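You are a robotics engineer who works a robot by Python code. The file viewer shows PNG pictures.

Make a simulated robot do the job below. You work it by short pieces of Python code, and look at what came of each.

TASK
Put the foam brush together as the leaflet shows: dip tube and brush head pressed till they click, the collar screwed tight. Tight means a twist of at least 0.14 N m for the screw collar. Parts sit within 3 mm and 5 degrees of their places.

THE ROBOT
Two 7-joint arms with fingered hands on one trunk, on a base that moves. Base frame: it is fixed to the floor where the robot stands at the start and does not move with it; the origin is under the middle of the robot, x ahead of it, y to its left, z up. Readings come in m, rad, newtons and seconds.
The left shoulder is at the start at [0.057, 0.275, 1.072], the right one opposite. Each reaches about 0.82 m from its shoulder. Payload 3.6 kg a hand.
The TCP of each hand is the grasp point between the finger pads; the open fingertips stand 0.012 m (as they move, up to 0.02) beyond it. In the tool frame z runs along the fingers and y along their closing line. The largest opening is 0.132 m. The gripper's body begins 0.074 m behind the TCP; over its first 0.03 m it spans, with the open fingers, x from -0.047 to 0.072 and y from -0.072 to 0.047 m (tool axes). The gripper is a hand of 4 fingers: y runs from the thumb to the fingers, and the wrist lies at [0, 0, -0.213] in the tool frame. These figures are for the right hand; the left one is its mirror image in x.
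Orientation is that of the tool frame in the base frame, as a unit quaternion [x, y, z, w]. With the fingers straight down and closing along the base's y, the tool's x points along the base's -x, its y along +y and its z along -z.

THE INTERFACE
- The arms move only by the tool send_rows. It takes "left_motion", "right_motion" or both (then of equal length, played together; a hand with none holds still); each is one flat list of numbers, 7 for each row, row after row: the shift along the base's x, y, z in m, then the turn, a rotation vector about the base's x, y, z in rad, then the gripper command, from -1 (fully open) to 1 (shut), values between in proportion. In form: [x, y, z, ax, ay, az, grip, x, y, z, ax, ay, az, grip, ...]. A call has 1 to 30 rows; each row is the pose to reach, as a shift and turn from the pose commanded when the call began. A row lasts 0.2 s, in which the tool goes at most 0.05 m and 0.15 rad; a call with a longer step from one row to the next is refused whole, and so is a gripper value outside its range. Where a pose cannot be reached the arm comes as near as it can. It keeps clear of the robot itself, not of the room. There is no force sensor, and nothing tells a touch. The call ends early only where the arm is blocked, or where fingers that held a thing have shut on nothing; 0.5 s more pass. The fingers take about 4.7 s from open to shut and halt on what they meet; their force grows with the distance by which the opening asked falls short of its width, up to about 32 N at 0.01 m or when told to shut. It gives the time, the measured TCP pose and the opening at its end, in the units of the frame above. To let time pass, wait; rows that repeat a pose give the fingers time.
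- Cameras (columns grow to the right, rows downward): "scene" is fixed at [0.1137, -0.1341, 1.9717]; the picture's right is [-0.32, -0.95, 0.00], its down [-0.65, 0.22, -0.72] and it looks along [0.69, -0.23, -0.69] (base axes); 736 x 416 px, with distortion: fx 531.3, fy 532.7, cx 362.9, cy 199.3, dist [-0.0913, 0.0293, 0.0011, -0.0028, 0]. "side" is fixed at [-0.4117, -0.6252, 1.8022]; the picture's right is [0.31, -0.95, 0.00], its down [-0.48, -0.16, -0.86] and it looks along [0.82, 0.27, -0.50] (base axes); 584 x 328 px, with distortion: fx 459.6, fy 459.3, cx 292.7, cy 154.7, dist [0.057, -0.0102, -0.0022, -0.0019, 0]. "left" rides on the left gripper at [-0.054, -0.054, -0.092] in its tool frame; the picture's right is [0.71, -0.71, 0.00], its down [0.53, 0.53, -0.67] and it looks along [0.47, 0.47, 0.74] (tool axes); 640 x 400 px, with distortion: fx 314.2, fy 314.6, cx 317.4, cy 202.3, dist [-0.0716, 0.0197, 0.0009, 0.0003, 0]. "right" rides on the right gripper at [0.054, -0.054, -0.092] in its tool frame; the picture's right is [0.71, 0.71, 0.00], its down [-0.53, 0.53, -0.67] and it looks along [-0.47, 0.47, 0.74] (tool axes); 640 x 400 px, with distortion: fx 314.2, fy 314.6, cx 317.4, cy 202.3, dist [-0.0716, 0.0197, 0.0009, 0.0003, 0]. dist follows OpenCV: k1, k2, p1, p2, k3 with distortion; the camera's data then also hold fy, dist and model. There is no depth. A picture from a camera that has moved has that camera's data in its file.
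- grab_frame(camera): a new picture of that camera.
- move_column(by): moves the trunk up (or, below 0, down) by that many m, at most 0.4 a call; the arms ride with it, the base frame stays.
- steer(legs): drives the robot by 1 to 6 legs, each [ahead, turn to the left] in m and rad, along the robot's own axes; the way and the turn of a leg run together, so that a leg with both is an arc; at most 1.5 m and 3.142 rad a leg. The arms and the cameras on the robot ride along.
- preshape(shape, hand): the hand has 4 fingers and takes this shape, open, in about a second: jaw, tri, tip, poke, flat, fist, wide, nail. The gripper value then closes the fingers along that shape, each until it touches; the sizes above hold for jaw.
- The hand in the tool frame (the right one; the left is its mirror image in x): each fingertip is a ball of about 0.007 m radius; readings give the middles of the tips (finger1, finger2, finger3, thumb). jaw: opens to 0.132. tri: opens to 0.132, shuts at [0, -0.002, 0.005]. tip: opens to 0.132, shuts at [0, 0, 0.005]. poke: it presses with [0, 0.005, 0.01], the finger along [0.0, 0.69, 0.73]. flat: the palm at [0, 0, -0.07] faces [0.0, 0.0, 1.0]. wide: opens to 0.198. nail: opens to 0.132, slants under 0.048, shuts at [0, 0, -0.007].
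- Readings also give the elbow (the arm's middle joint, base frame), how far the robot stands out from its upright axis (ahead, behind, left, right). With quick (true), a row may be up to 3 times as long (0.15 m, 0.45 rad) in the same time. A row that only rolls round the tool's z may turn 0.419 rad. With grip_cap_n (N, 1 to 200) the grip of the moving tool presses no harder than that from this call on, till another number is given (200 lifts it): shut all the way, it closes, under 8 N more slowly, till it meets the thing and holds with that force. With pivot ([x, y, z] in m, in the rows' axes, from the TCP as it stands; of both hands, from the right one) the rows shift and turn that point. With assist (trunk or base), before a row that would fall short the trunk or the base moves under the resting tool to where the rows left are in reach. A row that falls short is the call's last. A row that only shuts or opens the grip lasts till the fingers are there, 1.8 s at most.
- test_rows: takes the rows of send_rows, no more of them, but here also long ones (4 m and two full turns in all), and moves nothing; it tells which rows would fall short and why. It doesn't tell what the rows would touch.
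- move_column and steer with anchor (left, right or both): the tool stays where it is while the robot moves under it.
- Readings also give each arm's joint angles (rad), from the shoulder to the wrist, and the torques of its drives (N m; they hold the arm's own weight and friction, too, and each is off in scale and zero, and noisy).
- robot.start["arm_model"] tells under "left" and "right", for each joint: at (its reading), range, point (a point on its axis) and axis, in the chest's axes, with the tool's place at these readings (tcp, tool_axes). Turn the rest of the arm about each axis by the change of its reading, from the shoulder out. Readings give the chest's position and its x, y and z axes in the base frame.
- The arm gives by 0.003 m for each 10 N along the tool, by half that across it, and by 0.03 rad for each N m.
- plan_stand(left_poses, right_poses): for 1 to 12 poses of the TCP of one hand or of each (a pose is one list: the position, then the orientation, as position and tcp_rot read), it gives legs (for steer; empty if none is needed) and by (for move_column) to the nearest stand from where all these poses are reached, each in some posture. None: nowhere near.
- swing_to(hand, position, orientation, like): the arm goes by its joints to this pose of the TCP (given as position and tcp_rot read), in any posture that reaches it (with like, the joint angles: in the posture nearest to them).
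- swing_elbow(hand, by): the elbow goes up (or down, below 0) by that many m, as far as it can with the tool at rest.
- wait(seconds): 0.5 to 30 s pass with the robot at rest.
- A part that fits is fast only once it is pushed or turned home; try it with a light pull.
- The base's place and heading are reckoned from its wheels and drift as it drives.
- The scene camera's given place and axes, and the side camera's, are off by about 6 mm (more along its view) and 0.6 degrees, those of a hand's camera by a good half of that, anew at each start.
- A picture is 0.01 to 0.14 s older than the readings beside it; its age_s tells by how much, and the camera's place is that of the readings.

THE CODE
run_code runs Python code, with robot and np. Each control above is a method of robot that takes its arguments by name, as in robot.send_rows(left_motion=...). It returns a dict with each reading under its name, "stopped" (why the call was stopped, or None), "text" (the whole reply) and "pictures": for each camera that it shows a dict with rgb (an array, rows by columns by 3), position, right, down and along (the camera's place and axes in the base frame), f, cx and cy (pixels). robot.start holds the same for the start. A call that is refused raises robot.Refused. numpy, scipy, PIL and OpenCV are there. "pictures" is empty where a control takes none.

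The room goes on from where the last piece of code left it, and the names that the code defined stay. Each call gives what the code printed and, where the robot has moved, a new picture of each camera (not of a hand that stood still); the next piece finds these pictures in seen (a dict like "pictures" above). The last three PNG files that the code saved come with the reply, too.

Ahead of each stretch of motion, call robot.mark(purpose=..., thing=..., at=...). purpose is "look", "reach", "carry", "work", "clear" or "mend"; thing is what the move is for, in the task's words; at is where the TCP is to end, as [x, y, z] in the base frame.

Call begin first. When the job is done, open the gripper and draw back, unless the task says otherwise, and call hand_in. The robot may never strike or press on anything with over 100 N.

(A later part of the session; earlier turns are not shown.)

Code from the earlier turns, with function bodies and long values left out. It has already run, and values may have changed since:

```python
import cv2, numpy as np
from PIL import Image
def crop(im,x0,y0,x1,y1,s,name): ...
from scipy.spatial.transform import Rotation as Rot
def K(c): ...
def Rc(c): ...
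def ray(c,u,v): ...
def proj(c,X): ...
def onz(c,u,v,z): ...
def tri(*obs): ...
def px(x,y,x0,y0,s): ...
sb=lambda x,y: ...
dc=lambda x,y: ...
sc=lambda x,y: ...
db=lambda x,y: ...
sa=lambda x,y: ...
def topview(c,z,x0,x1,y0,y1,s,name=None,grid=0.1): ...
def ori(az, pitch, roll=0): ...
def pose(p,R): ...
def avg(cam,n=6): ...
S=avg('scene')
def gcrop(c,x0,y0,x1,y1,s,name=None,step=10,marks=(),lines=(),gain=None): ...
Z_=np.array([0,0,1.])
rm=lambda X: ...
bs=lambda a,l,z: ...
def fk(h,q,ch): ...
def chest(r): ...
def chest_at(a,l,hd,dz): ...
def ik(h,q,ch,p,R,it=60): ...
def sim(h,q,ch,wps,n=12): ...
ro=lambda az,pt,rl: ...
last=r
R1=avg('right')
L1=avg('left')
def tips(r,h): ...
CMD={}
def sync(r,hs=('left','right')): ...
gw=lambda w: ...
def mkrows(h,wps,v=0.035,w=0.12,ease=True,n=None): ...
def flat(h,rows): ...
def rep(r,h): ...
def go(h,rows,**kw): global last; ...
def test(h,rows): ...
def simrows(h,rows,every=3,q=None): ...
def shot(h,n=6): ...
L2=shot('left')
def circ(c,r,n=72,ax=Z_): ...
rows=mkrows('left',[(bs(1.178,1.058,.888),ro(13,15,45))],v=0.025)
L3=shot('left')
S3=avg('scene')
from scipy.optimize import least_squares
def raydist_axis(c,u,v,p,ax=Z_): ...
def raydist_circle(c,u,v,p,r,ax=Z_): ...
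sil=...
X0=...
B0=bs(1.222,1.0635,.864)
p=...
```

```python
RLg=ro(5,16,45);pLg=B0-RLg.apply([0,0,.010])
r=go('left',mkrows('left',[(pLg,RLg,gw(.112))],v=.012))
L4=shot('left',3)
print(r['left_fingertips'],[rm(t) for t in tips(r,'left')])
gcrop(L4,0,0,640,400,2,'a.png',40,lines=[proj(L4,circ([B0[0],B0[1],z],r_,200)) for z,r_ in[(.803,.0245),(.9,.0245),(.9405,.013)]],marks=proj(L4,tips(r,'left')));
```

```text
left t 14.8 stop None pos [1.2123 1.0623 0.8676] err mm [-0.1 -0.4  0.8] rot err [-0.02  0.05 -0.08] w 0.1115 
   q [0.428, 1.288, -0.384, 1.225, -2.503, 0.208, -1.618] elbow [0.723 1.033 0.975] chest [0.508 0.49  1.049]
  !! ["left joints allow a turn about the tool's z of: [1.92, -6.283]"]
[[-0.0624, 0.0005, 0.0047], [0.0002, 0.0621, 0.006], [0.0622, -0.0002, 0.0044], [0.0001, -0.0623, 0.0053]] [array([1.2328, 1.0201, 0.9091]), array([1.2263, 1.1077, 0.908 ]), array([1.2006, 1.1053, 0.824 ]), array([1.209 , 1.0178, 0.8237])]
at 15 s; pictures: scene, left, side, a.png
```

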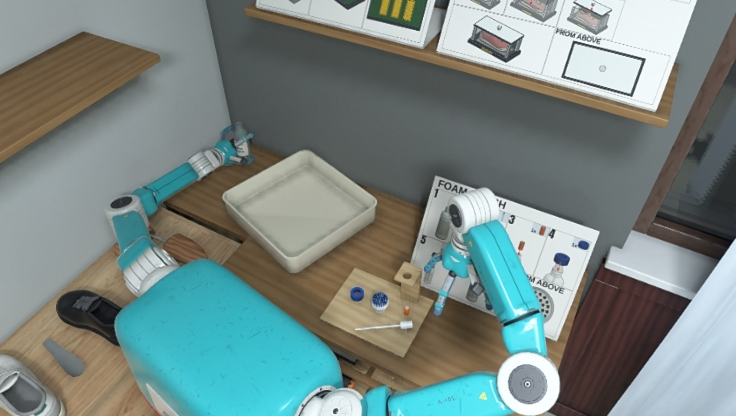

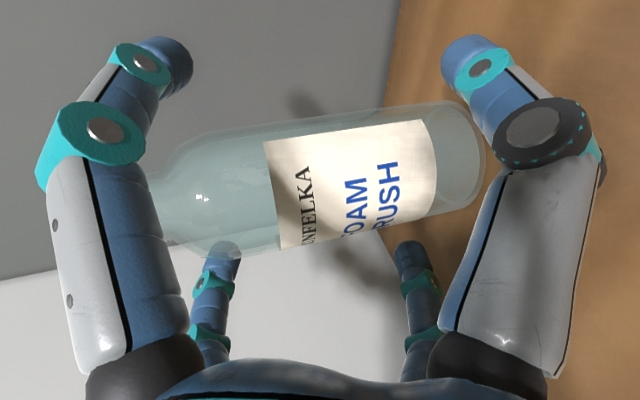

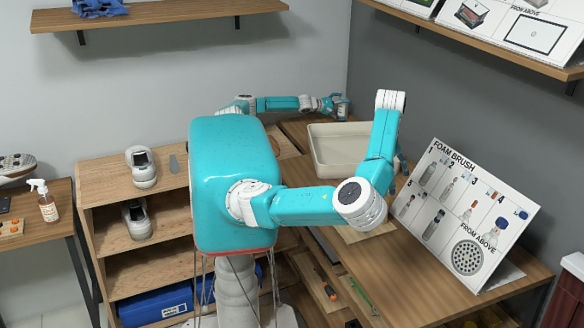

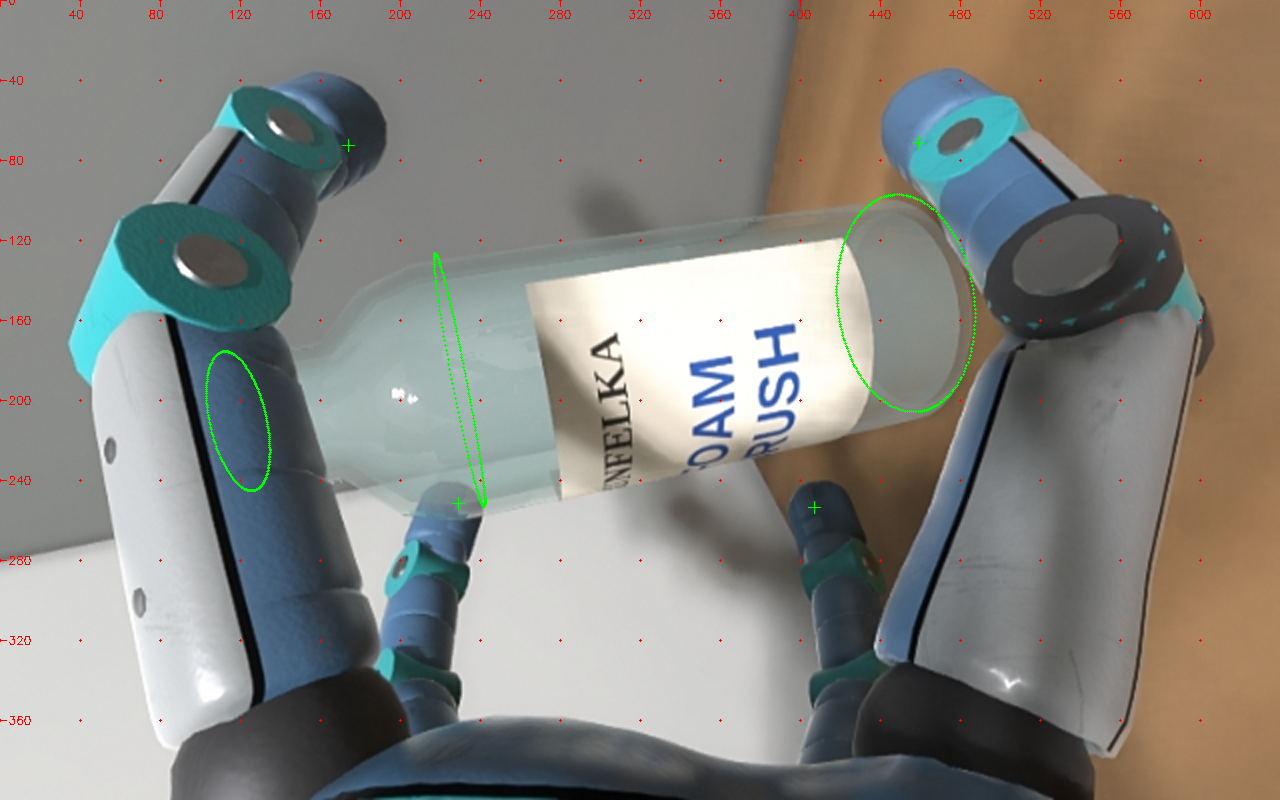

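```python
pLg=B0-RLg.apply([0,0,.004])+bs(0,0,.001)
rows=mkrows('left',[(pLg,RLg,gw(.095))],v=.004)
rows+=[(pLg,RLg,1.0)]*2
r=go('left',rows,grip_cap_n=10)
L5=shot('left',3)
print(r['left_fingertips'],[rm(t) for t in tips(r,'left')])
gcrop(L5,0,0,640,400,2,'a.png',40,lines=[proj(L5,circ([B0[0],B0[1],z],r_,200)) for z,r_ in[(.803,.0245),(.9,.0245),(.9405,.013)]],marks=proj(L5,tips(r,'left')));
```

```text
left t 18.1 stop None pos [1.2182 1.0627 0.868 ] err mm [ 0.  -0.4  1.9] rot err [-0.02  0.05 -0.08] w 0.064 
   q [0.464, 1.288, -0.426, 1.194, -2.478, 0.194, -1.63] elbow [0.729 1.03  0.976] chest [0.508 0.49  1.049]
  !! ["left joints allow a turn about the tool's z of: [1.92, -6.283]"]
[[-0.0377, 0.0001, 0.0043], [0.0002, 0.0378, 0.0053], [0.0372, 0.0001, 0.0047], [0.0003, -0.0384, 0.0051]] [array([1.232 , 1.0372, 0.8925]), array([1.2283, 1.0906, 0.8921]), array([1.2132, 1.0888, 0.8415]), array([1.2179, 1.0357, 0.8403])]
at 18 s; pictures: scene, left, side, a.png
```

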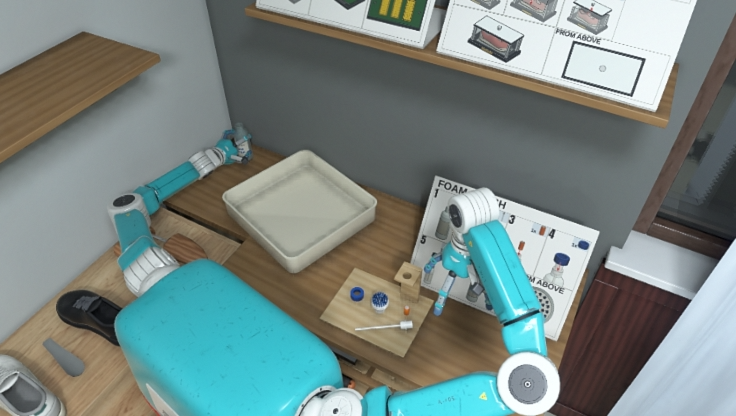

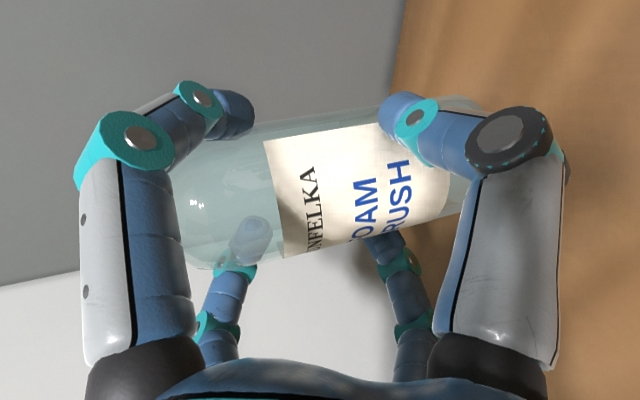

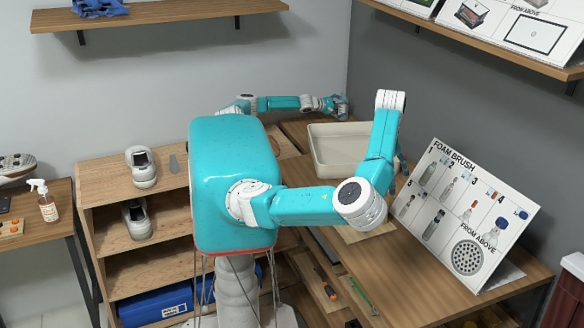

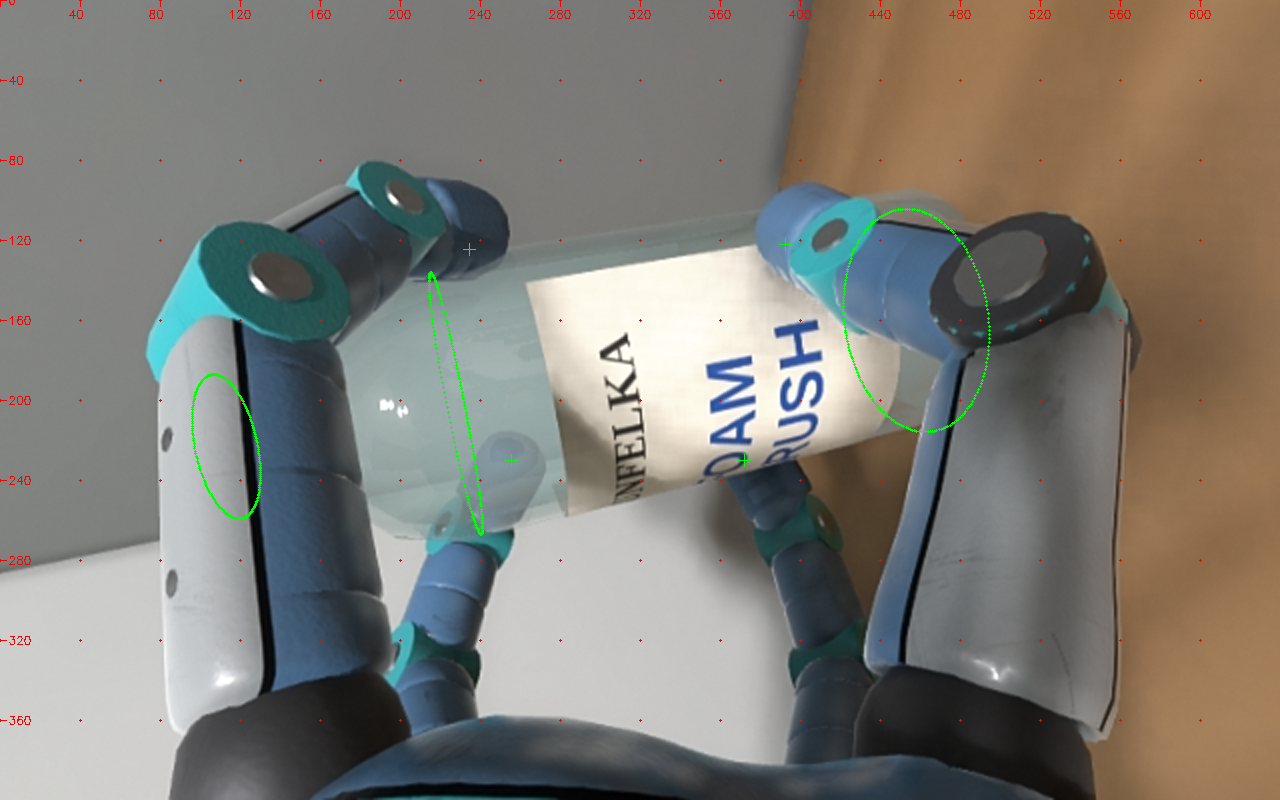

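```python
gcrop(L3,290,65,450,190,9,'a.png',10);gcrop(L4,250,105,450,260,7,'b.png',10);gcrop(L5,250,105,460,265,7,'c.png',10);
```

```text
at 18 s; pictures: a.png, b.png, c.png
```

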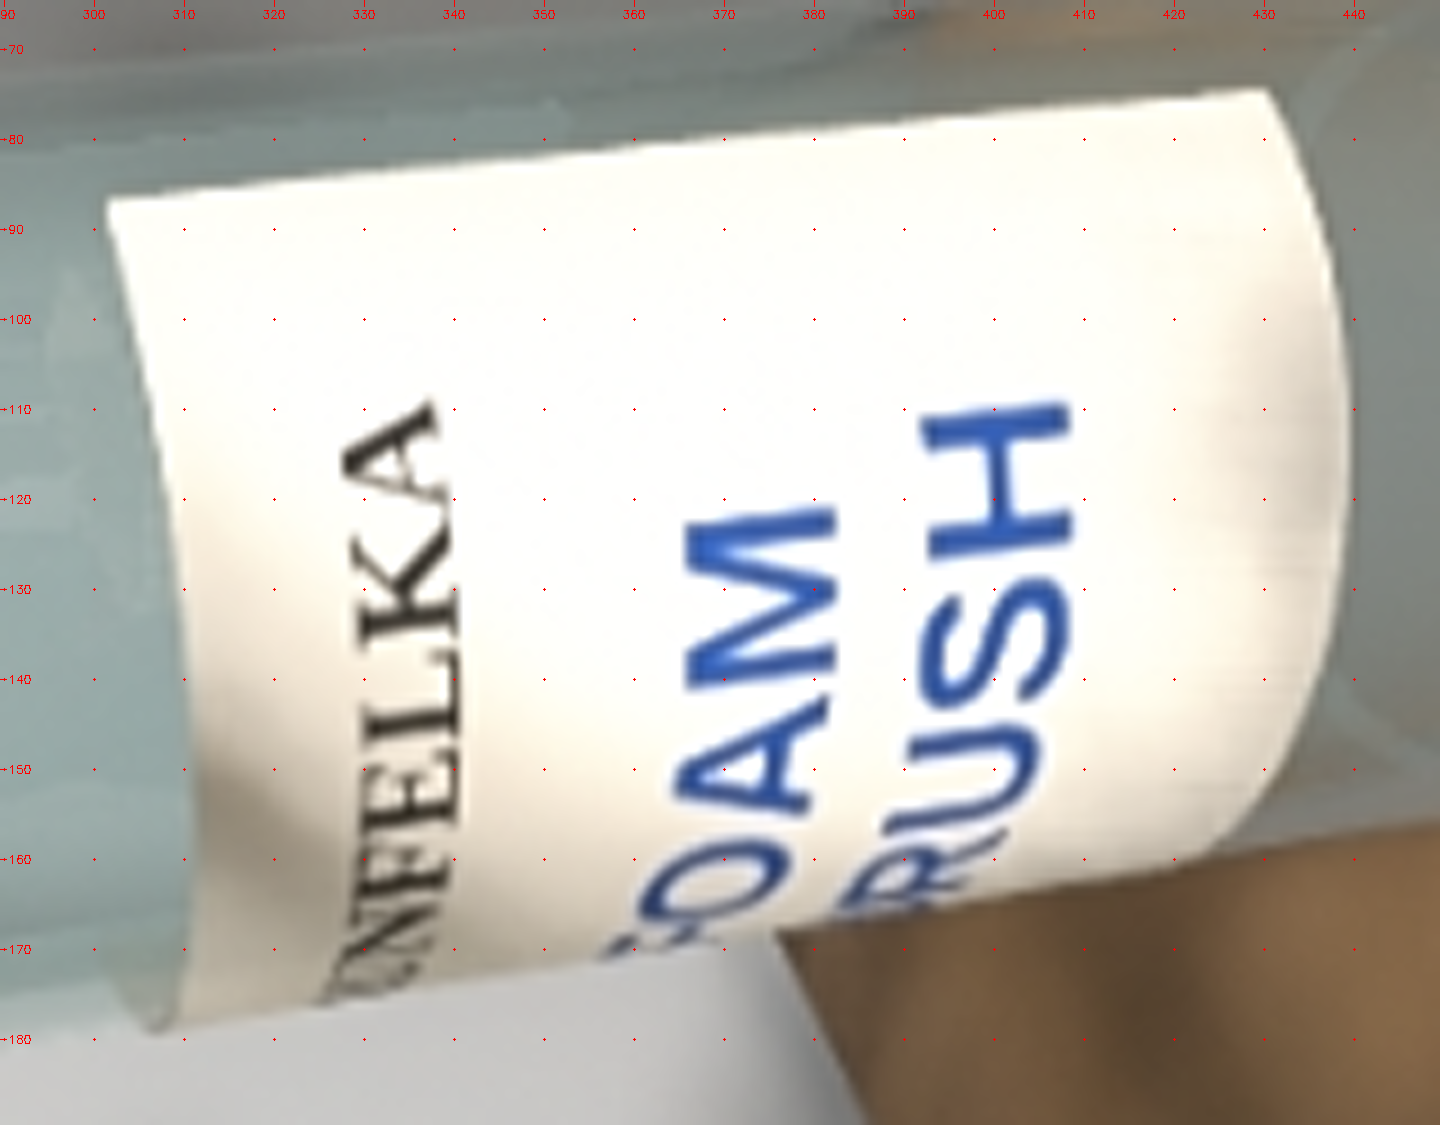

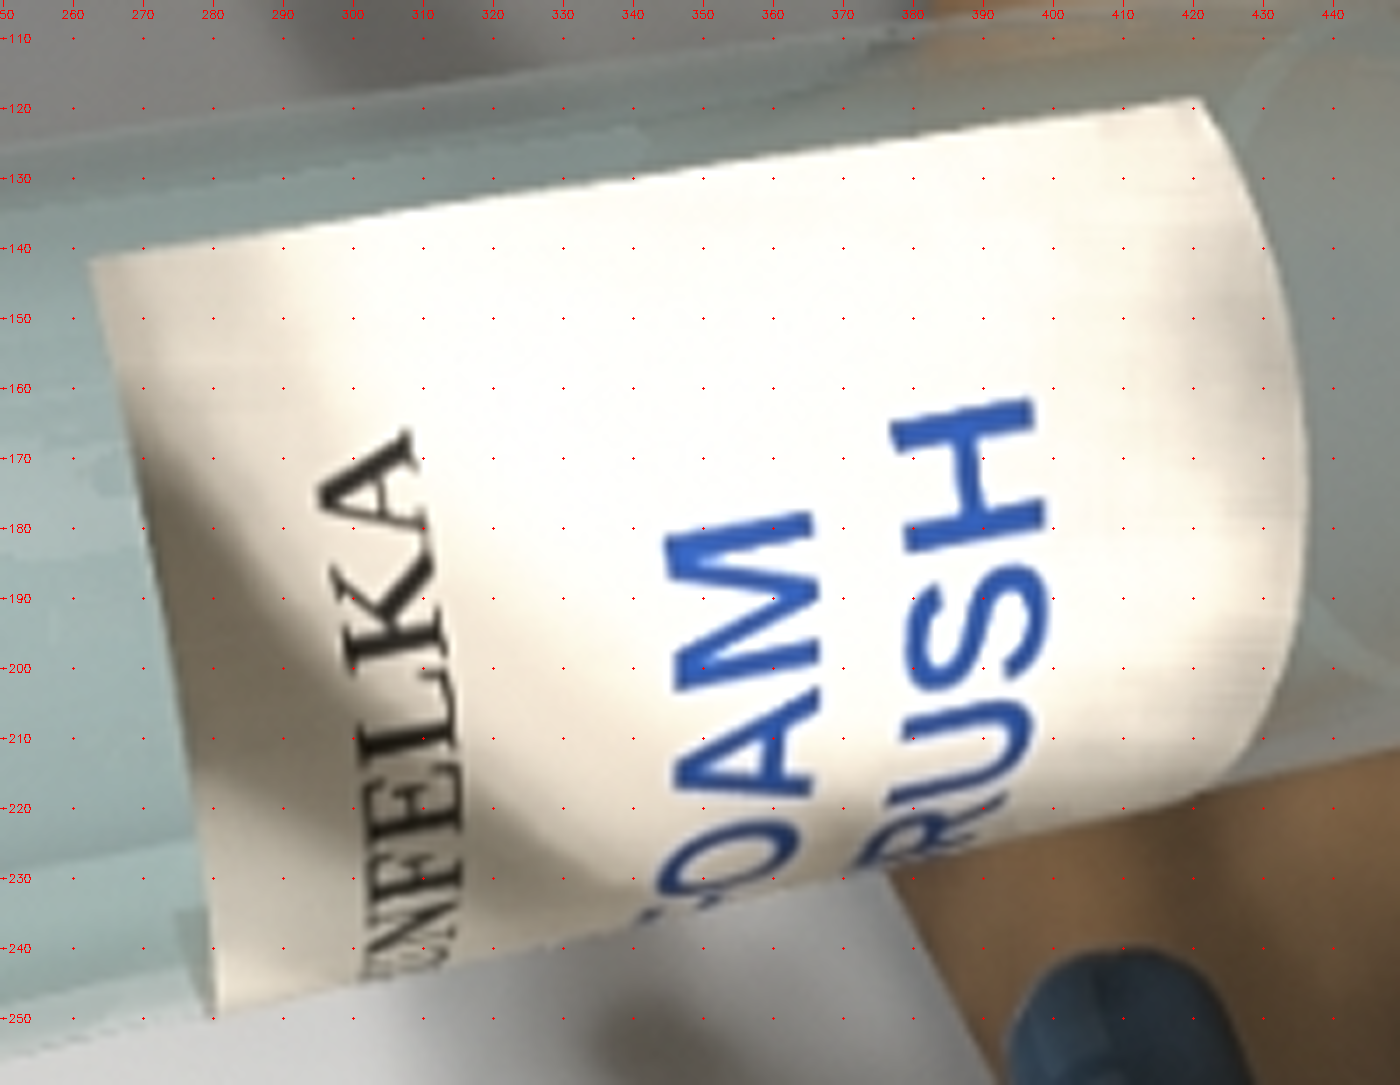

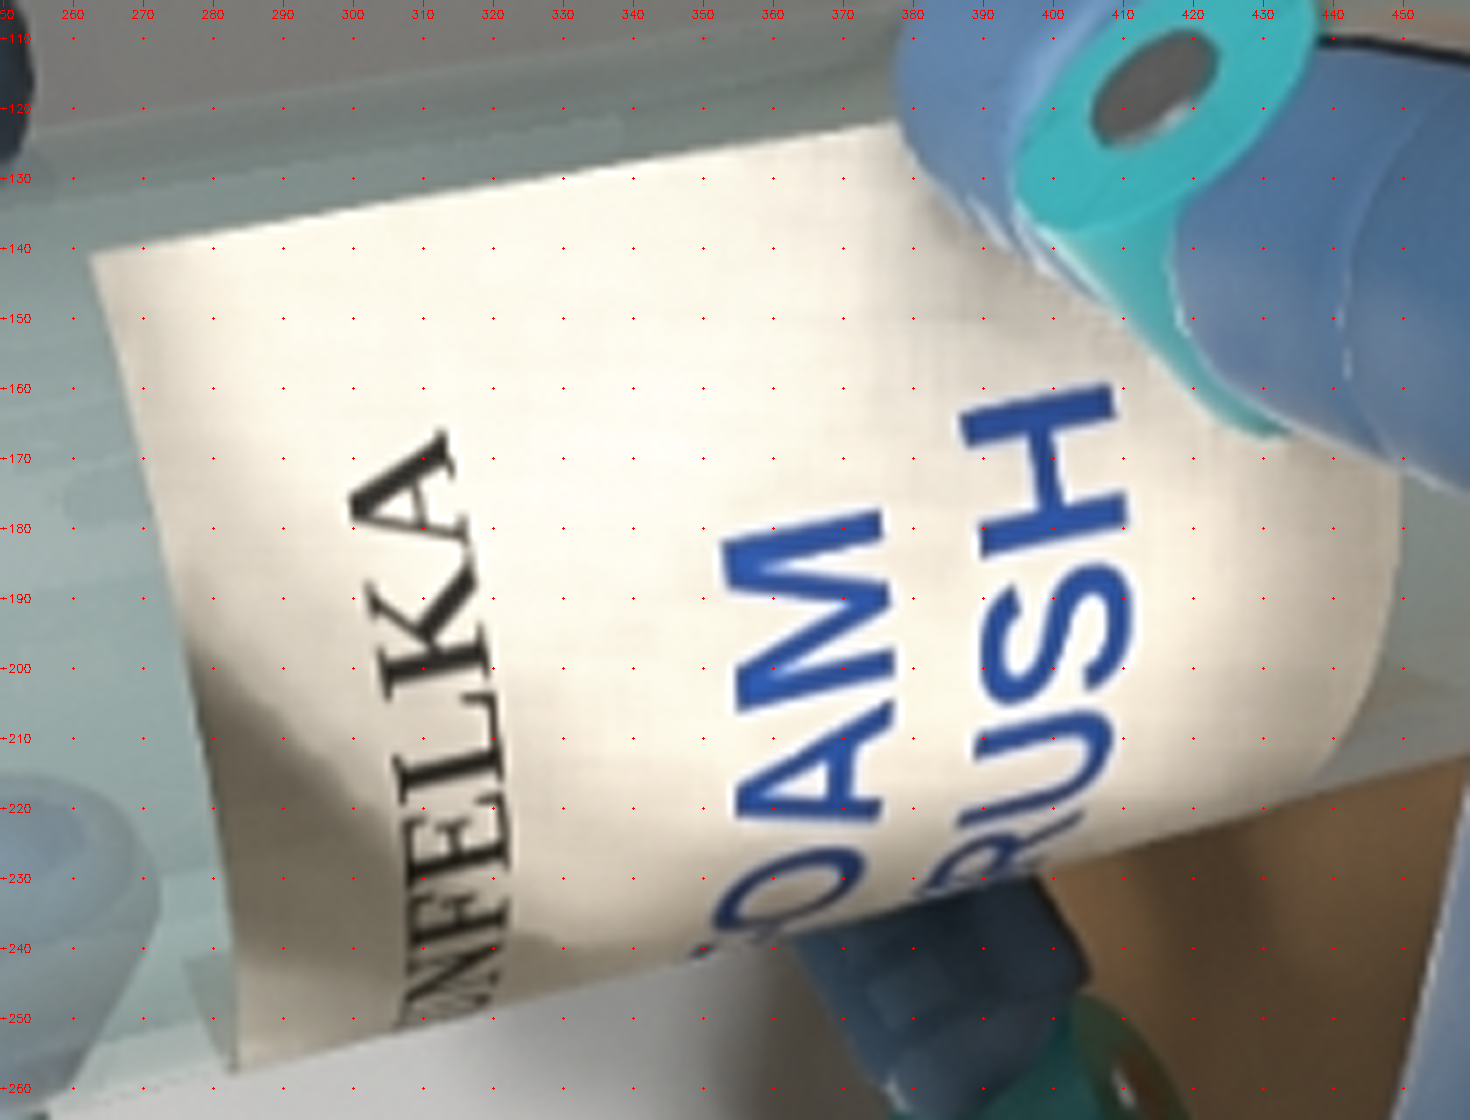

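```python
f3=[(105,199),(1268,89),(436,398),(683,523),(836,505),(686,691),(919,417),(1070,400),(928,562),(1074,542),(811,816),(881,839),(361,741)]
f4=[(89,260),(1199,96),(410,429),(662,536),(812,510),(673,694),(888,423),(1032,396),(904,554),(1046,528),(812,798),(884,810),(359,762)]
f5=[(89,254),None,(445,428),(719,541),(881,508),(736,714),(957,412),(1111,383),(980,560),(1129,525),(881,822),(956,831),(401,805)]
f3=[px(*p,290,65,9) for p in f3];f4=[px(*p,250,105,7) for p in f4];f5=[p and px(*p,250,105,7) for p in f5]
f2={0:px(775,243,295,70,7),1:px(1309,162,295,70,7),4:px(1127,388,295,70,7),7:px(1232,330,295,70,7),3:px(1056,399,295,70,7),6:px(1168,340,295,70,7)}
sil=[(L2,380,95),(L2,410,90.3),(L2,450,85),(L2,478,81.3),(L2,404,166.5),(L2,440,158.5),(L2,472,151),(L3,308,179.2),(L3,376,168),(L3,420,161),(L3,447,155.7),(L3,300,73),(L3,340,69),(L4,281,249.5),(L4,376,229),(L4,445,212),(L4,260,123.5),(L4,310,117),(L4,360,110)]
def res(x):
    p=np.array([x[0],x[1],0]);o=[]
    for i in range(13):
        X=p+np.array([x[2]*np.cos(x[3+2*i]),x[2]*np.sin(x[3+2*i]),x[4+2*i]])
        o+=list(proj(L3,X)[0]-f3[i])+list(proj(L4,X)[0]-f4[i])
        if i in f2:o+=list(proj(L2,X)[0]-f2[i])
    o+=[(abs(raydist_axis(*s,p)[0])-x[2])*2000 for s in sil];return o
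x0=[B0[0],B0[1],.024]
for i in range(13):
    X=tri((L3,)+f3[i],(L4,)+f4[i])[0];x0+=[np.arctan2(X[1]-B0[1],X[0]-B0[0]),X[2]]
s=least_squares(res,x0);x=s.x;print(rm(np.r_[x[:2],0]),x[2],np.std(s.fun))
Bax=np.r_[x[:2],.803];RB=x[2]
LP=np.array([[RB*np.cos(x[3+2*i]),RB*np.sin(x[3+2*i]),x[4+2*i]-.803] for i in range(13)])
def fitbottle(c,f,sl,p0,R0=Rot.identity()):
    def res(y):
        R=Rot.from_rotvec(y[3:]);o=[]
        for i in range(13):
            if f[i] is not None:o+=list(proj(c,y[:3]+R.apply(LP[i]))[0]-f[i])
        return o+[(abs(raydist_axis(c,*s,y[:3],R.apply(Z_))[0])-RB)*2500 for s in sl]
    s=least_squares(res,np.r_[p0,R0.as_rotvec()]);R=Rot.from_rotvec(s.x[3:]);print('base',rm(s.x[:3]),'axis',rm(R.apply(Z_)),np.std(s.fun));return s.x[:3],R
fitbottle(L3,f3,[s[1:] for s in sil if s[0] is L3],Bax)
fitbottle(L4,f4,[s[1:] for s in sil if s[0] is L4],Bax)
sl5=[(283.5,257.8),(340,243.5),(400,228),(455,213),(260,121.7),(310,114),(360,106.8)]
pb5,Rb5=fitbottle(L5,f5,sl5,Bax)
print([Rb5.inv().apply(t-pb5).round(4) for t in tips(last,'left')],[np.linalg.norm(Rb5.inv().apply(t-pb5)[:2]) for t in tips(last,'left')])
```

```text
[1.22   1.0628 0.    ] 0.02437282414267618 1.33149611050278
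base [1.221  1.0625 0.8024] axis [-0.001   0.0035  1.    ] 0.27922435733880197
base [1.2196 1.0632 0.8033] axis [-0.0049 -0.0023  1.    ] 0.25944142852563057
base [1.2206 1.0577 0.803 ] axis [-0.0378 -0.0032  0.9993] 0.3093949159138168
[array([-0.0054, -0.0244,  0.0891]), array([0.0322, 0.0136, 0.0886]), array([0.0195, 0.025 , 0.0387]), array([-0.0174, -0.0135,  0.0375])] [np.float64(0.025023872669683513), np.float64(0.03493110660055268), np.float64(0.031717832484956424), np.float64(0.021994147444304987)]
at 18 s; pictures: none, as the robot has not moved
```

```python
def simrows(h,rows,every=3,q=None,ch=None):
    q=last[h+'_joint angles'] if q is None else q;ch=ch or chest(last)
    for i,(p,R,g) in enumerate(rows):
        q,e=ik(h,q,ch,p,R);P_=fk(h,q,ch)[0]
        if i%every==every-1 or i==len(rows)-1:print(i,rm(p).round(3),q.round(2),'e %.3f'%e,'elb',rm(P_[3]).round(3),'wr',rm(P_[5]).round(3))
    return q
wps=[(bs(1.205,1.05,.985),ro(3,18,45)),(bs(1.08,.78,1.0),ro(-30,18,45)),(bs(.90,.53,.99),ro(-65,18,45))]
rows=mkrows('left',wps);q=simrows('left',rows);test('left',rows)
print('no backing');rows2=mkrows('left',wps[:2]+[(bs(.83,.535,.99),ro(-70,18,45)),(bs(.82,.53,.868),ro(-70,18,45))]);simrows('left',rows2);test('left',rows2)
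for k,v in {'tray corner':((L1,334,105),(S,292.5-1.8,258.5+1)),}.items():print(k,rm(tri(*v)[0]))
print(rm(onz(L1,336,105,.885)),rm(onz(L1,250,0,.885)),rm(onz(L1,170,234,.885)))
print('edge',rm(onz(L1,328,222,.803)),rm(onz(L1,470,72,.803)))
for k,uv,z in[('board fl',(419,221),.81),('board fr',(306,155.5),.81),('board nr',(394,45),.81),('collar',(437,183.5),.83),('brush',(413,168),.86),('orange',(364,148),.835),('pump top',(361,114),.825),('tube end',(464.5,117.3),.812),('hole',(375.6,211.7),.947)]: print(k,rm(onz(R1,*uv,z)))
```

```text
2 [1.212 1.058 0.955] [ 0.59  1.51 -0.57  1.32 -2.23  0.27 -1.66] e 0.000 elb [0.721 1.045 1.043] wr [1.009 1.044 1.017]
5 [1.192 1.027 0.99 ] [ 0.65  1.67 -0.69  1.44 -1.88  0.21 -1.88] e 0.000 elb [0.703 1.051 1.088] wr [0.99  1.037 1.056]
8 [1.151 0.931 0.997] [ 0.49  1.77 -0.55  1.74 -2.07  0.17 -1.64] e 0.000 elb [0.679 1.055 1.111] wr [0.955 0.982 1.063]
11 [1.099 0.816 1.   ] [ 0.34  1.75 -0.32  2.04 -2.32  0.27 -1.42] e 0.000 elb [0.675 1.058 1.104] wr [0.917 0.904 1.066]
14 [1.047 0.725 1.   ] [ 0.44  1.69 -0.36  2.24 -2.31  0.34 -1.47] e 0.000 elb [0.687 1.057 1.089] wr [0.886 0.848 1.065]
17 [0.989 0.64  0.997] [ 0.6   1.55 -0.46  2.4  -2.28  0.45 -1.56] e 0.000 elb [0.717 1.047 1.06 ] wr [0.856 0.793 1.063]
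20 [0.924 0.558 0.993] [ 0.5   0.66 -0.07  2.5  -2.11  1.24 -2.16] e 0.000 elb [0.76  0.911 0.838] wr [0.826 0.735 1.058]
22 [0.9  0.53 0.99] [ 0.52  0.28 -0.    2.5  -2.16  1.54 -2.35] e 0.006 elb [0.753 0.808 0.791] wr [0.823 0.714 1.056]
23 rows: left hand would fall short: row 22, 23 (row 22: joint 4 at its end (1 is at the shoulder); short by 0.01 m and 0.017 rad; another posture of the arm reaches the last pose; with assist the robot looks for a place from which the rows are in reach)
left fingertips at the last pose, as now bent (base frame): [[0.966, -0.316, 1.016], [1.015, -0.337, 1.016], [1.021, -0.322, 0.965], [0.972, -0.301, 0.965]]
no backing
2 [1.212 1.058 0.954] [ 0.59  1.51 -0.57  1.31 -2.23  0.27 -1.66] e 0.000 elb [0.721 1.045 1.042] wr [1.009 1.044 1.017]
5 [1.193 1.028 0.99 ] [ 0.65  1.67 -0.69  1.44 -1.88  0.21 -1.87] e 0.000 elb [0.703 1.051 1.087] wr [0.991 1.037 1.056]
8 [1.153 0.932 0.997] [ 0.5   1.76 -0.56  1.73 -2.07  0.18 -1.65] e 0.000 elb [0.681 1.055 1.108] wr [0.957 0.981 1.063]
11 [1.102 0.817 1.   ] [ 0.36  1.74 -0.34  2.03 -2.32  0.28 -1.43] e 0.000 elb [0.676 1.058 1.103] wr [0.919 0.904 1.066]
14 [1.039 0.728 1.   ] [ 0.36  1.72 -0.29  2.26 -2.36  0.33 -1.41] e 0.000 elb [0.679 1.058 1.095] wr [0.877 0.849 1.066]
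17 [0.948 0.636 0.998] [ 0.35  1.14 -0.    2.45 -2.01  0.86 -2.  ] e 0.019 elb [0.714 1.022 0.932] wr [0.837 0.796 1.066]
20 [0.865 0.562 0.995] [ 0.51  0.65 -0.    2.45 -1.89  1.27 -2.27] e 0.060 elb [0.761 0.91  0.838] wr [0.841 0.749 1.065]
23 [0.828 0.534 0.985] [ 0.49  0.4  -0.    2.45 -1.86  1.44 -2.43] e 0.063 elb [0.752 0.844 0.799] wr [0.839 0.727 1.049]
26 [0.82  0.53  0.883] [-0.   -0.03 -0.01  2.45 -2.09  1.5  -2.99] e 0.042 elb [0.575 0.756 0.736] wr [0.795 0.723 0.921]
27 [0.82  0.53  0.868] [-0.06 -0.03 -0.04  2.45 -2.11  1.46 -2.99] e 0.040 elb [0.556 0.758 0.736] wr [0.786 0.723 0.909]
28 rows: left hand would fall short: row 18, 19, 20, 21, 22, 23, 24, 25, 26, 27, 28 (row 18: joint 4 at its end (1 is at the shoulder); short by 0.012 m and 0.017 rad; the last pose is in reach with the trunk moved by 0.05 m; with assist the robot looks for a place from which the rows are in reach)
left fingertips at the last pose, as now bent (base frame): [[0.912, -0.254, 0.894], [0.96, -0.279, 0.894], [0.967, -0.264, 0.843], [0.92, -0.239, 0.843]]
tray corner [0.8877 0.6193 0.8638]
[0.8928 0.6109 0.885 ] [1.0032 0.5796 0.885 ] [0.9648 0.8904 0.885 ]
edge [0.7504 0.8103 0.803 ] [0.7649 0.5125 0.803 ]
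board fl [0.9919 0.4902 0.81  ]
board fr [0.9956 0.2466 0.81  ]
board nr [0.8056 0.243  0.81  ]
collar [0.9084 0.4317 0.83  ]
brush [0.8993 0.3579 0.86  ]
orange [0.9248 0.2957 0.835 ]
pump top [0.8918 0.2633 0.825 ]
tube end [0.8147 0.3871 0.812 ]
hole [0.9352 0.3057 0.947 ]
at 18 s; pictures: scene, side
```

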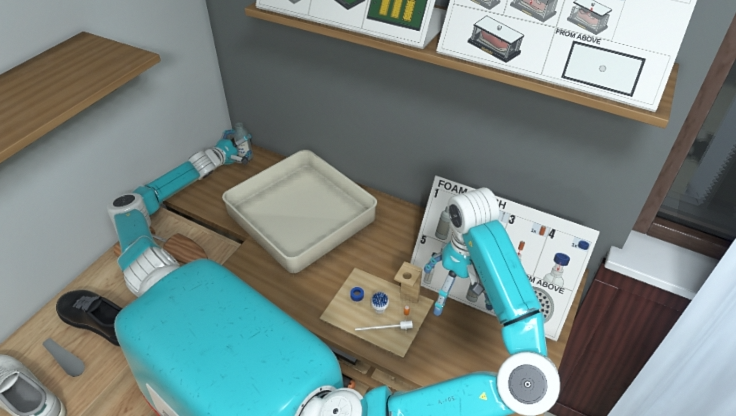

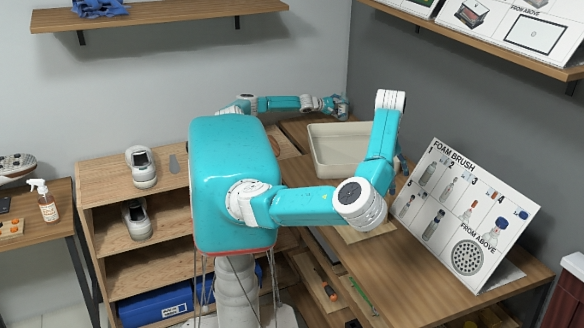

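```python
print('wall',rm(onz(L3,376,170,.803)),rm(onz(L3,413,248,.803)))
keep=list(CMD['left'])
for back,hd,dz in[(.09,-7,.10),(.11,-7,.10),(.09,-7,.13)]:
    print('==',back,hd,dz)
    CMD['left']=[pLg+bs(0,0,dz+.015),ro(5,18,45),1]
    q=ik('left',last['left_joint angles'],chest_at(.491,.49,-9.4,dz),*CMD['left'][:2])[0]
    rows=mkrows('left',[(bs(1.04,.64,.985),ro(-50,18,45))]);q=simrows('left',rows,5,q,chest_at(.491,.49,-9.4,dz))
    ch=chest_at(.491-back,.49+back*.14,hd,dz);P_,_,T=fk('left',q,ch);CMD['left']=[P_[7],T,1]
    rows=mkrows('left',[(bs(.835,.54,.965),ro(-68,18,45)),(bs(.825,.535,.868),ro(-70,18,45))]);q=simrows('left',rows,2,q,ch)
CMD['left']=keep
```

```text
wall [1.272  1.1675 0.803 ] [1.1933 1.1679 0.803 ]
== 0.09 -7 0.1
4 [1.167 0.941 0.982] [ 0.29  1.4  -0.36  1.61 -2.48  0.23 -1.58] e 0.000 elb [0.691 1.05  1.095] wr [0.968 0.979 1.048]
9 [1.104 0.792 0.984] [ 0.29  1.42 -0.42  1.94 -2.49  0.23 -1.61] e 0.000 elb [0.69  1.051 1.097] wr [0.929 0.894 1.049]
14 [1.044 0.65  0.985] [ 0.54  1.33 -0.68  2.12 -2.44  0.27 -1.73] e 0.000 elb [0.733 1.028 1.086] wr [0.911 0.802 1.051]
15 [1.04  0.64  0.985] [ 0.56  1.32 -0.7   2.13 -2.44  0.27 -1.74] e 0.000 elb [0.738 1.025 1.085] wr [0.91  0.795 1.051]
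1 [0.911 0.633 0.984] [ 0.56  1.24 -0.7   2.22 -2.49  0.36 -1.74] e 0.000 elb [0.633 1.038 1.064] wr [0.786 0.792 1.05 ]
3 [0.862 0.571 0.978] [ 0.61  1.12 -0.78  2.3  -2.54  0.45 -1.78] e 0.000 elb [0.652 1.014 1.035] wr [0.76  0.745 1.044]
5 [0.836 0.541 0.966] [ 0.69  1.09 -0.91  2.28 -2.48  0.38 -1.87] e 0.000 elb [0.669 1.003 1.039] wr [0.758 0.727 1.032]
7 [0.827 0.536 0.914] [ 0.63  1.04 -0.99  2.2  -2.54  0.27 -1.95] e 0.000 elb [0.659 0.996 1.014] wr [0.755 0.725 0.98 ]
9 [0.825 0.535 0.868] [ 0.59  0.99 -1.06  2.09 -2.58  0.17 -2.  ] e 0.000 elb [0.653 0.989 0.996] wr [0.756 0.725 0.934]
== 0.11 -7 0.1
4 [1.167 0.941 0.982] [ 0.29  1.4  -0.36  1.61 -2.48  0.23 -1.58] e 0.000 elb [0.691 1.05  1.095] wr [0.968 0.979 1.048]
9 [1.104 0.792 0.984] [ 0.29  1.42 -0.42  1.94 -2.49  0.23 -1.61] e 0.000 elb [0.69  1.051 1.097] wr [0.929 0.894 1.049]
14 [1.044 0.65  0.985] [ 0.54  1.33 -0.68  2.12 -2.44  0.27 -1.73] e 0.000 elb [0.733 1.028 1.086] wr [0.911 0.802 1.051]
15 [1.04  0.64  0.985] [ 0.56  1.32 -0.7   2.13 -2.44  0.27 -1.74] e 0.000 elb [0.738 1.025 1.085] wr [0.91  0.795 1.051]
1 [0.897 0.634 0.984] [ 0.59  1.24 -0.72  2.2  -2.48  0.35 -1.75] e 0.000 elb [0.617 1.038 1.065] wr [0.772 0.794 1.05 ]
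3 [0.857 0.57  0.978] [ 0.66  1.11 -0.81  2.24 -2.5   0.42 -1.8 ] e 0.000 elb [0.643 1.011 1.04 ] wr [0.755 0.745 1.043]
5 [0.835 0.54  0.965] [ 0.77  1.09 -0.97  2.21 -2.41  0.32 -1.9 ] e 0.000 elb [0.662 1.    1.05 ] wr [0.759 0.728 1.031]
7 [0.827 0.536 0.913] [ 0.7   1.03 -1.04  2.13 -2.48  0.23 -1.97] e 0.000 elb [0.653 0.993 1.022] wr [0.755 0.725 0.979]
9 [0.825 0.535 0.868] [ 0.67  0.98 -1.11  2.02 -2.51  0.13 -2.02] e 0.000 elb [0.649 0.985 1.005] wr [0.756 0.725 0.934]
== 0.09 -7 0.13
4 [1.167 0.941 1.004] [ 0.28  1.38 -0.36  1.6  -2.5   0.22 -1.58] e 0.000 elb [0.691 1.049 1.118] wr [0.968 0.979 1.069]
9 [1.104 0.792 0.994] [ 0.27  1.37 -0.42  1.92 -2.53  0.21 -1.63] e 0.000 elb [0.689 1.048 1.112] wr [0.929 0.894 1.06 ]
14 [1.044 0.65  0.986] [ 0.49  1.28 -0.69  2.08 -2.51  0.24 -1.74] e 0.000 elb [0.73  1.024 1.096] wr [0.911 0.802 1.051]
15 [1.04  0.64  0.985] [ 0.51  1.27 -0.71  2.08 -2.51  0.24 -1.75] e 0.000 elb [0.735 1.021 1.094] wr [0.91  0.795 1.051]
1 [0.911 0.633 0.984] [ 0.51  1.19 -0.72  2.17 -2.56  0.32 -1.76] e 0.000 elb [0.627 1.033 1.074] wr [0.786 0.792 1.05 ]
3 [0.862 0.571 0.978] [ 0.56  1.08 -0.81  2.25 -2.6   0.4  -1.81] e 0.000 elb [0.644 1.01  1.048] wr [0.76  0.745 1.044]
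5 [0.836 0.541 0.966] [ 0.65  1.06 -0.95  2.23 -2.54  0.32 -1.89] e 0.000 elb [0.662 1.    1.053] wr [0.758 0.727 1.032]
7 [0.827 0.536 0.914] [ 0.6   1.   -1.03  2.13 -2.59  0.21 -1.96] e 0.000 elb [0.654 0.992 1.031] wr [0.755 0.725 0.98 ]
9 [0.825 0.535 0.868] [ 0.57  0.95 -1.1   2.01 -2.63  0.11 -2.01] e 0.000 elb [0.65  0.982 1.014] wr [0.756 0.725 0.934]
at 18 s; pictures: none, as the robot has not moved
```

```python
robot.mark(purpose='carry',thing='bottle',at=list(bs(.825,.535,.868)))
r=go('left',[(pLg+bs(0,0,.003),RLg,1),(pLg+bs(0,0,.009),ro(5,17,45),1),(pLg+bs(0,0,.017),ro(5,18,45),1)],grip_cap_n=200)
if r['left_width']>.05 and not r['stopped']:
    r=last=robot.move_column(by=0.10);sync(r);rep(r,'left');print(r['chest axes'])
    rows=mkrows('left',[(bs(1.04,.64,.988),ro(-50,18,45))]);q=simrows('left',rows,4)
    zs=[]
    q=last['left_joint angles']
    for p,R,g in rows:
        q,e=ik('left',q,chest(last),p,R);zs.append(rm(fk('left',q,chest(last))[0][3]))
    zs=np.array(zs)
    if zs[:,2].min()>1.0 and zs[:,1].max()<1.07 and r['left_position'][2]>.975: r=go('left',rows)
```

```text
left t 19.1 stop None pos [1.2204 1.0626 0.8854] err mm [ 2.2 -0.5  2.3] rot err [ 0.26 -0.01 -0.01] w 0.0618 
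   q [0.52, 1.36, -0.513, 1.215, -2.381, 0.225, -1.642] elbow [0.73  1.035 0.996] chest [0.508 0.49  1.049]
  !! ["left joints allow a turn about the tool's z of: [1.92, -6.283]"]
left t 20.9 stop None pos [1.2181 1.0631 0.9833] err mm [0. 0. 0.] rot err [0. 0. 0.] w 0.0618 
   q [0.536, 1.316, -0.548, 1.162, -2.313, 0.223, -1.742] elbow [0.729 1.032 1.09 ] chest [0.499 0.491 1.149]
[[0.5387, -0.842, -0.0294], [0.8424, 0.5389, -0.0002], [0.016, -0.0247, 0.9996]]
3 [1.179 0.971 0.984] [ 0.34  1.36 -0.42  1.5  -2.4   0.25 -1.67] e 0.000 elb [0.696 1.046 1.09 ] wr [0.978 0.995 1.05 ]
7 [1.129 0.852 0.986] [ 0.27  1.39 -0.41  1.8  -2.42  0.24 -1.68] e 0.000 elb [0.683 1.052 1.093] wr [0.942 0.929 1.051]
11 [1.079 0.732 0.987] [ 0.38  1.37 -0.55  2.   -2.4   0.25 -1.74] e 0.000 elb [0.701 1.044 1.09 ] wr [0.919 0.857 1.053]
15 [1.04  0.64  0.988] [ 0.55  1.29 -0.72  2.09 -2.36  0.28 -1.83] e 0.000 elb [0.734 1.024 1.081] wr [0.91  0.795 1.054]
left t 24.6 stop None pos [1.0404 0.6381 0.991 ] err mm [ 0.4 -1.9  3. ] rot err [-0.02  0.42 -0.1 ] w 0.0618 
   q [0.555, 1.283, -0.7, 2.1, -2.316, 0.302, -1.859] elbow [0.736 1.026 1.084] chest [0.499 0.491 1.149]
  !! ["left joints allow a turn about the tool's z of: [1.745, -6.109]"]
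at 25 s; pictures: scene, right, left, side
```

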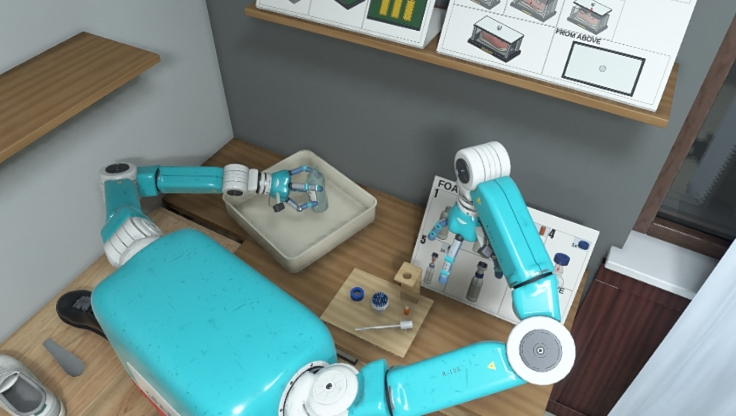

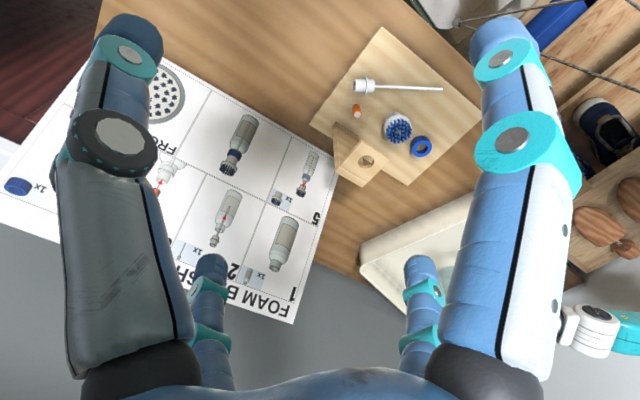

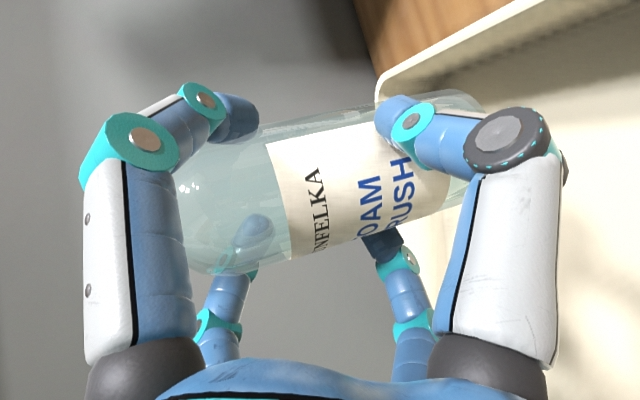

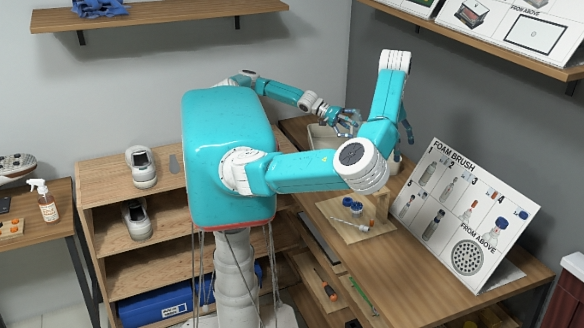

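```python
L6=shot('left');R2=shot('right')
def norm_gray(c):
    g=cv2.cvtColor(np.asarray(c['rgb']),cv2.COLOR_RGB2GRAY).astype('f4');b=cv2.GaussianBlur(cv2.dilate(g,np.ones((9,9))),(0,0),3)
    return np.clip(g/b*230,0,255).astype('u1')
def track(c0,c1,f):
    idx=[i for i in range(len(f)) if f[i] is not None]
    p=np.array([f[i] for i in idx],'f4').reshape(-1,1,2)
    q,st,_=cv2.calcOpticalFlowPyrLK(norm_gray(c0),norm_gray(c1),p,None,winSize=(15,15),maxLevel=2)
    o=[None]*len(f)
    for k,i in enumerate(idx):o[i]=tuple(q[k,0]) if st[k] else None
    return o
f6=track(L5,L6,f5);f6[7]=None
pb6,Rb6=fitbottle(L6,f6,[],np.array(last['left_position'])-[0,0,.065],Rot.from_euler('z',-55,degrees=True))
def inhand(pb,Rb,r):
    R=Rot.from_quat(r['left_tcp_rot']);return R.inv().apply(pb-r['left_position']),R.inv()*Rb
for pb,Rb,c in[(pb5,Rb5,L5),(pb6,Rb6,L6)]:
    p_,R_=inhand(pb,Rb,c['r']);print(p_,R_.apply(Z_))
def bl(c,pb,Rb): return [proj(c,circ(pb+Rb.apply([0,0,z]),r_,200,Rb.apply(Z_))) for z,r_ in[(0,RB),(.1,RB),(.1375,.013)]]
gcrop(L6,150,70,520,300,4,'a.png',20,marks=[f for f in f6 if f],lines=bl(L6,pb6,Rb6))
im=np.asarray(R2['rgb'])[100:310,140:340][::-1,::-1];Image.fromarray(cv2.resize(im,None,fx=6,fy=6,interpolation=cv2.INTER_CUBIC)).save('b.png')
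gcrop(R2,300,60,460,195,8,'c.png',10);
```

```text
base [1.0394 0.6301 0.9268] axis [-0.0273  0.0605  0.9978] 0.3281613670475202
[ 0.0402 -0.0475  0.0199] [-0.6717  0.6715 -0.3128]
[ 0.0379 -0.0458  0.0253] [-0.6474  0.6644 -0.3733]
at 25 s; pictures: a.png, b.png, c.png
```

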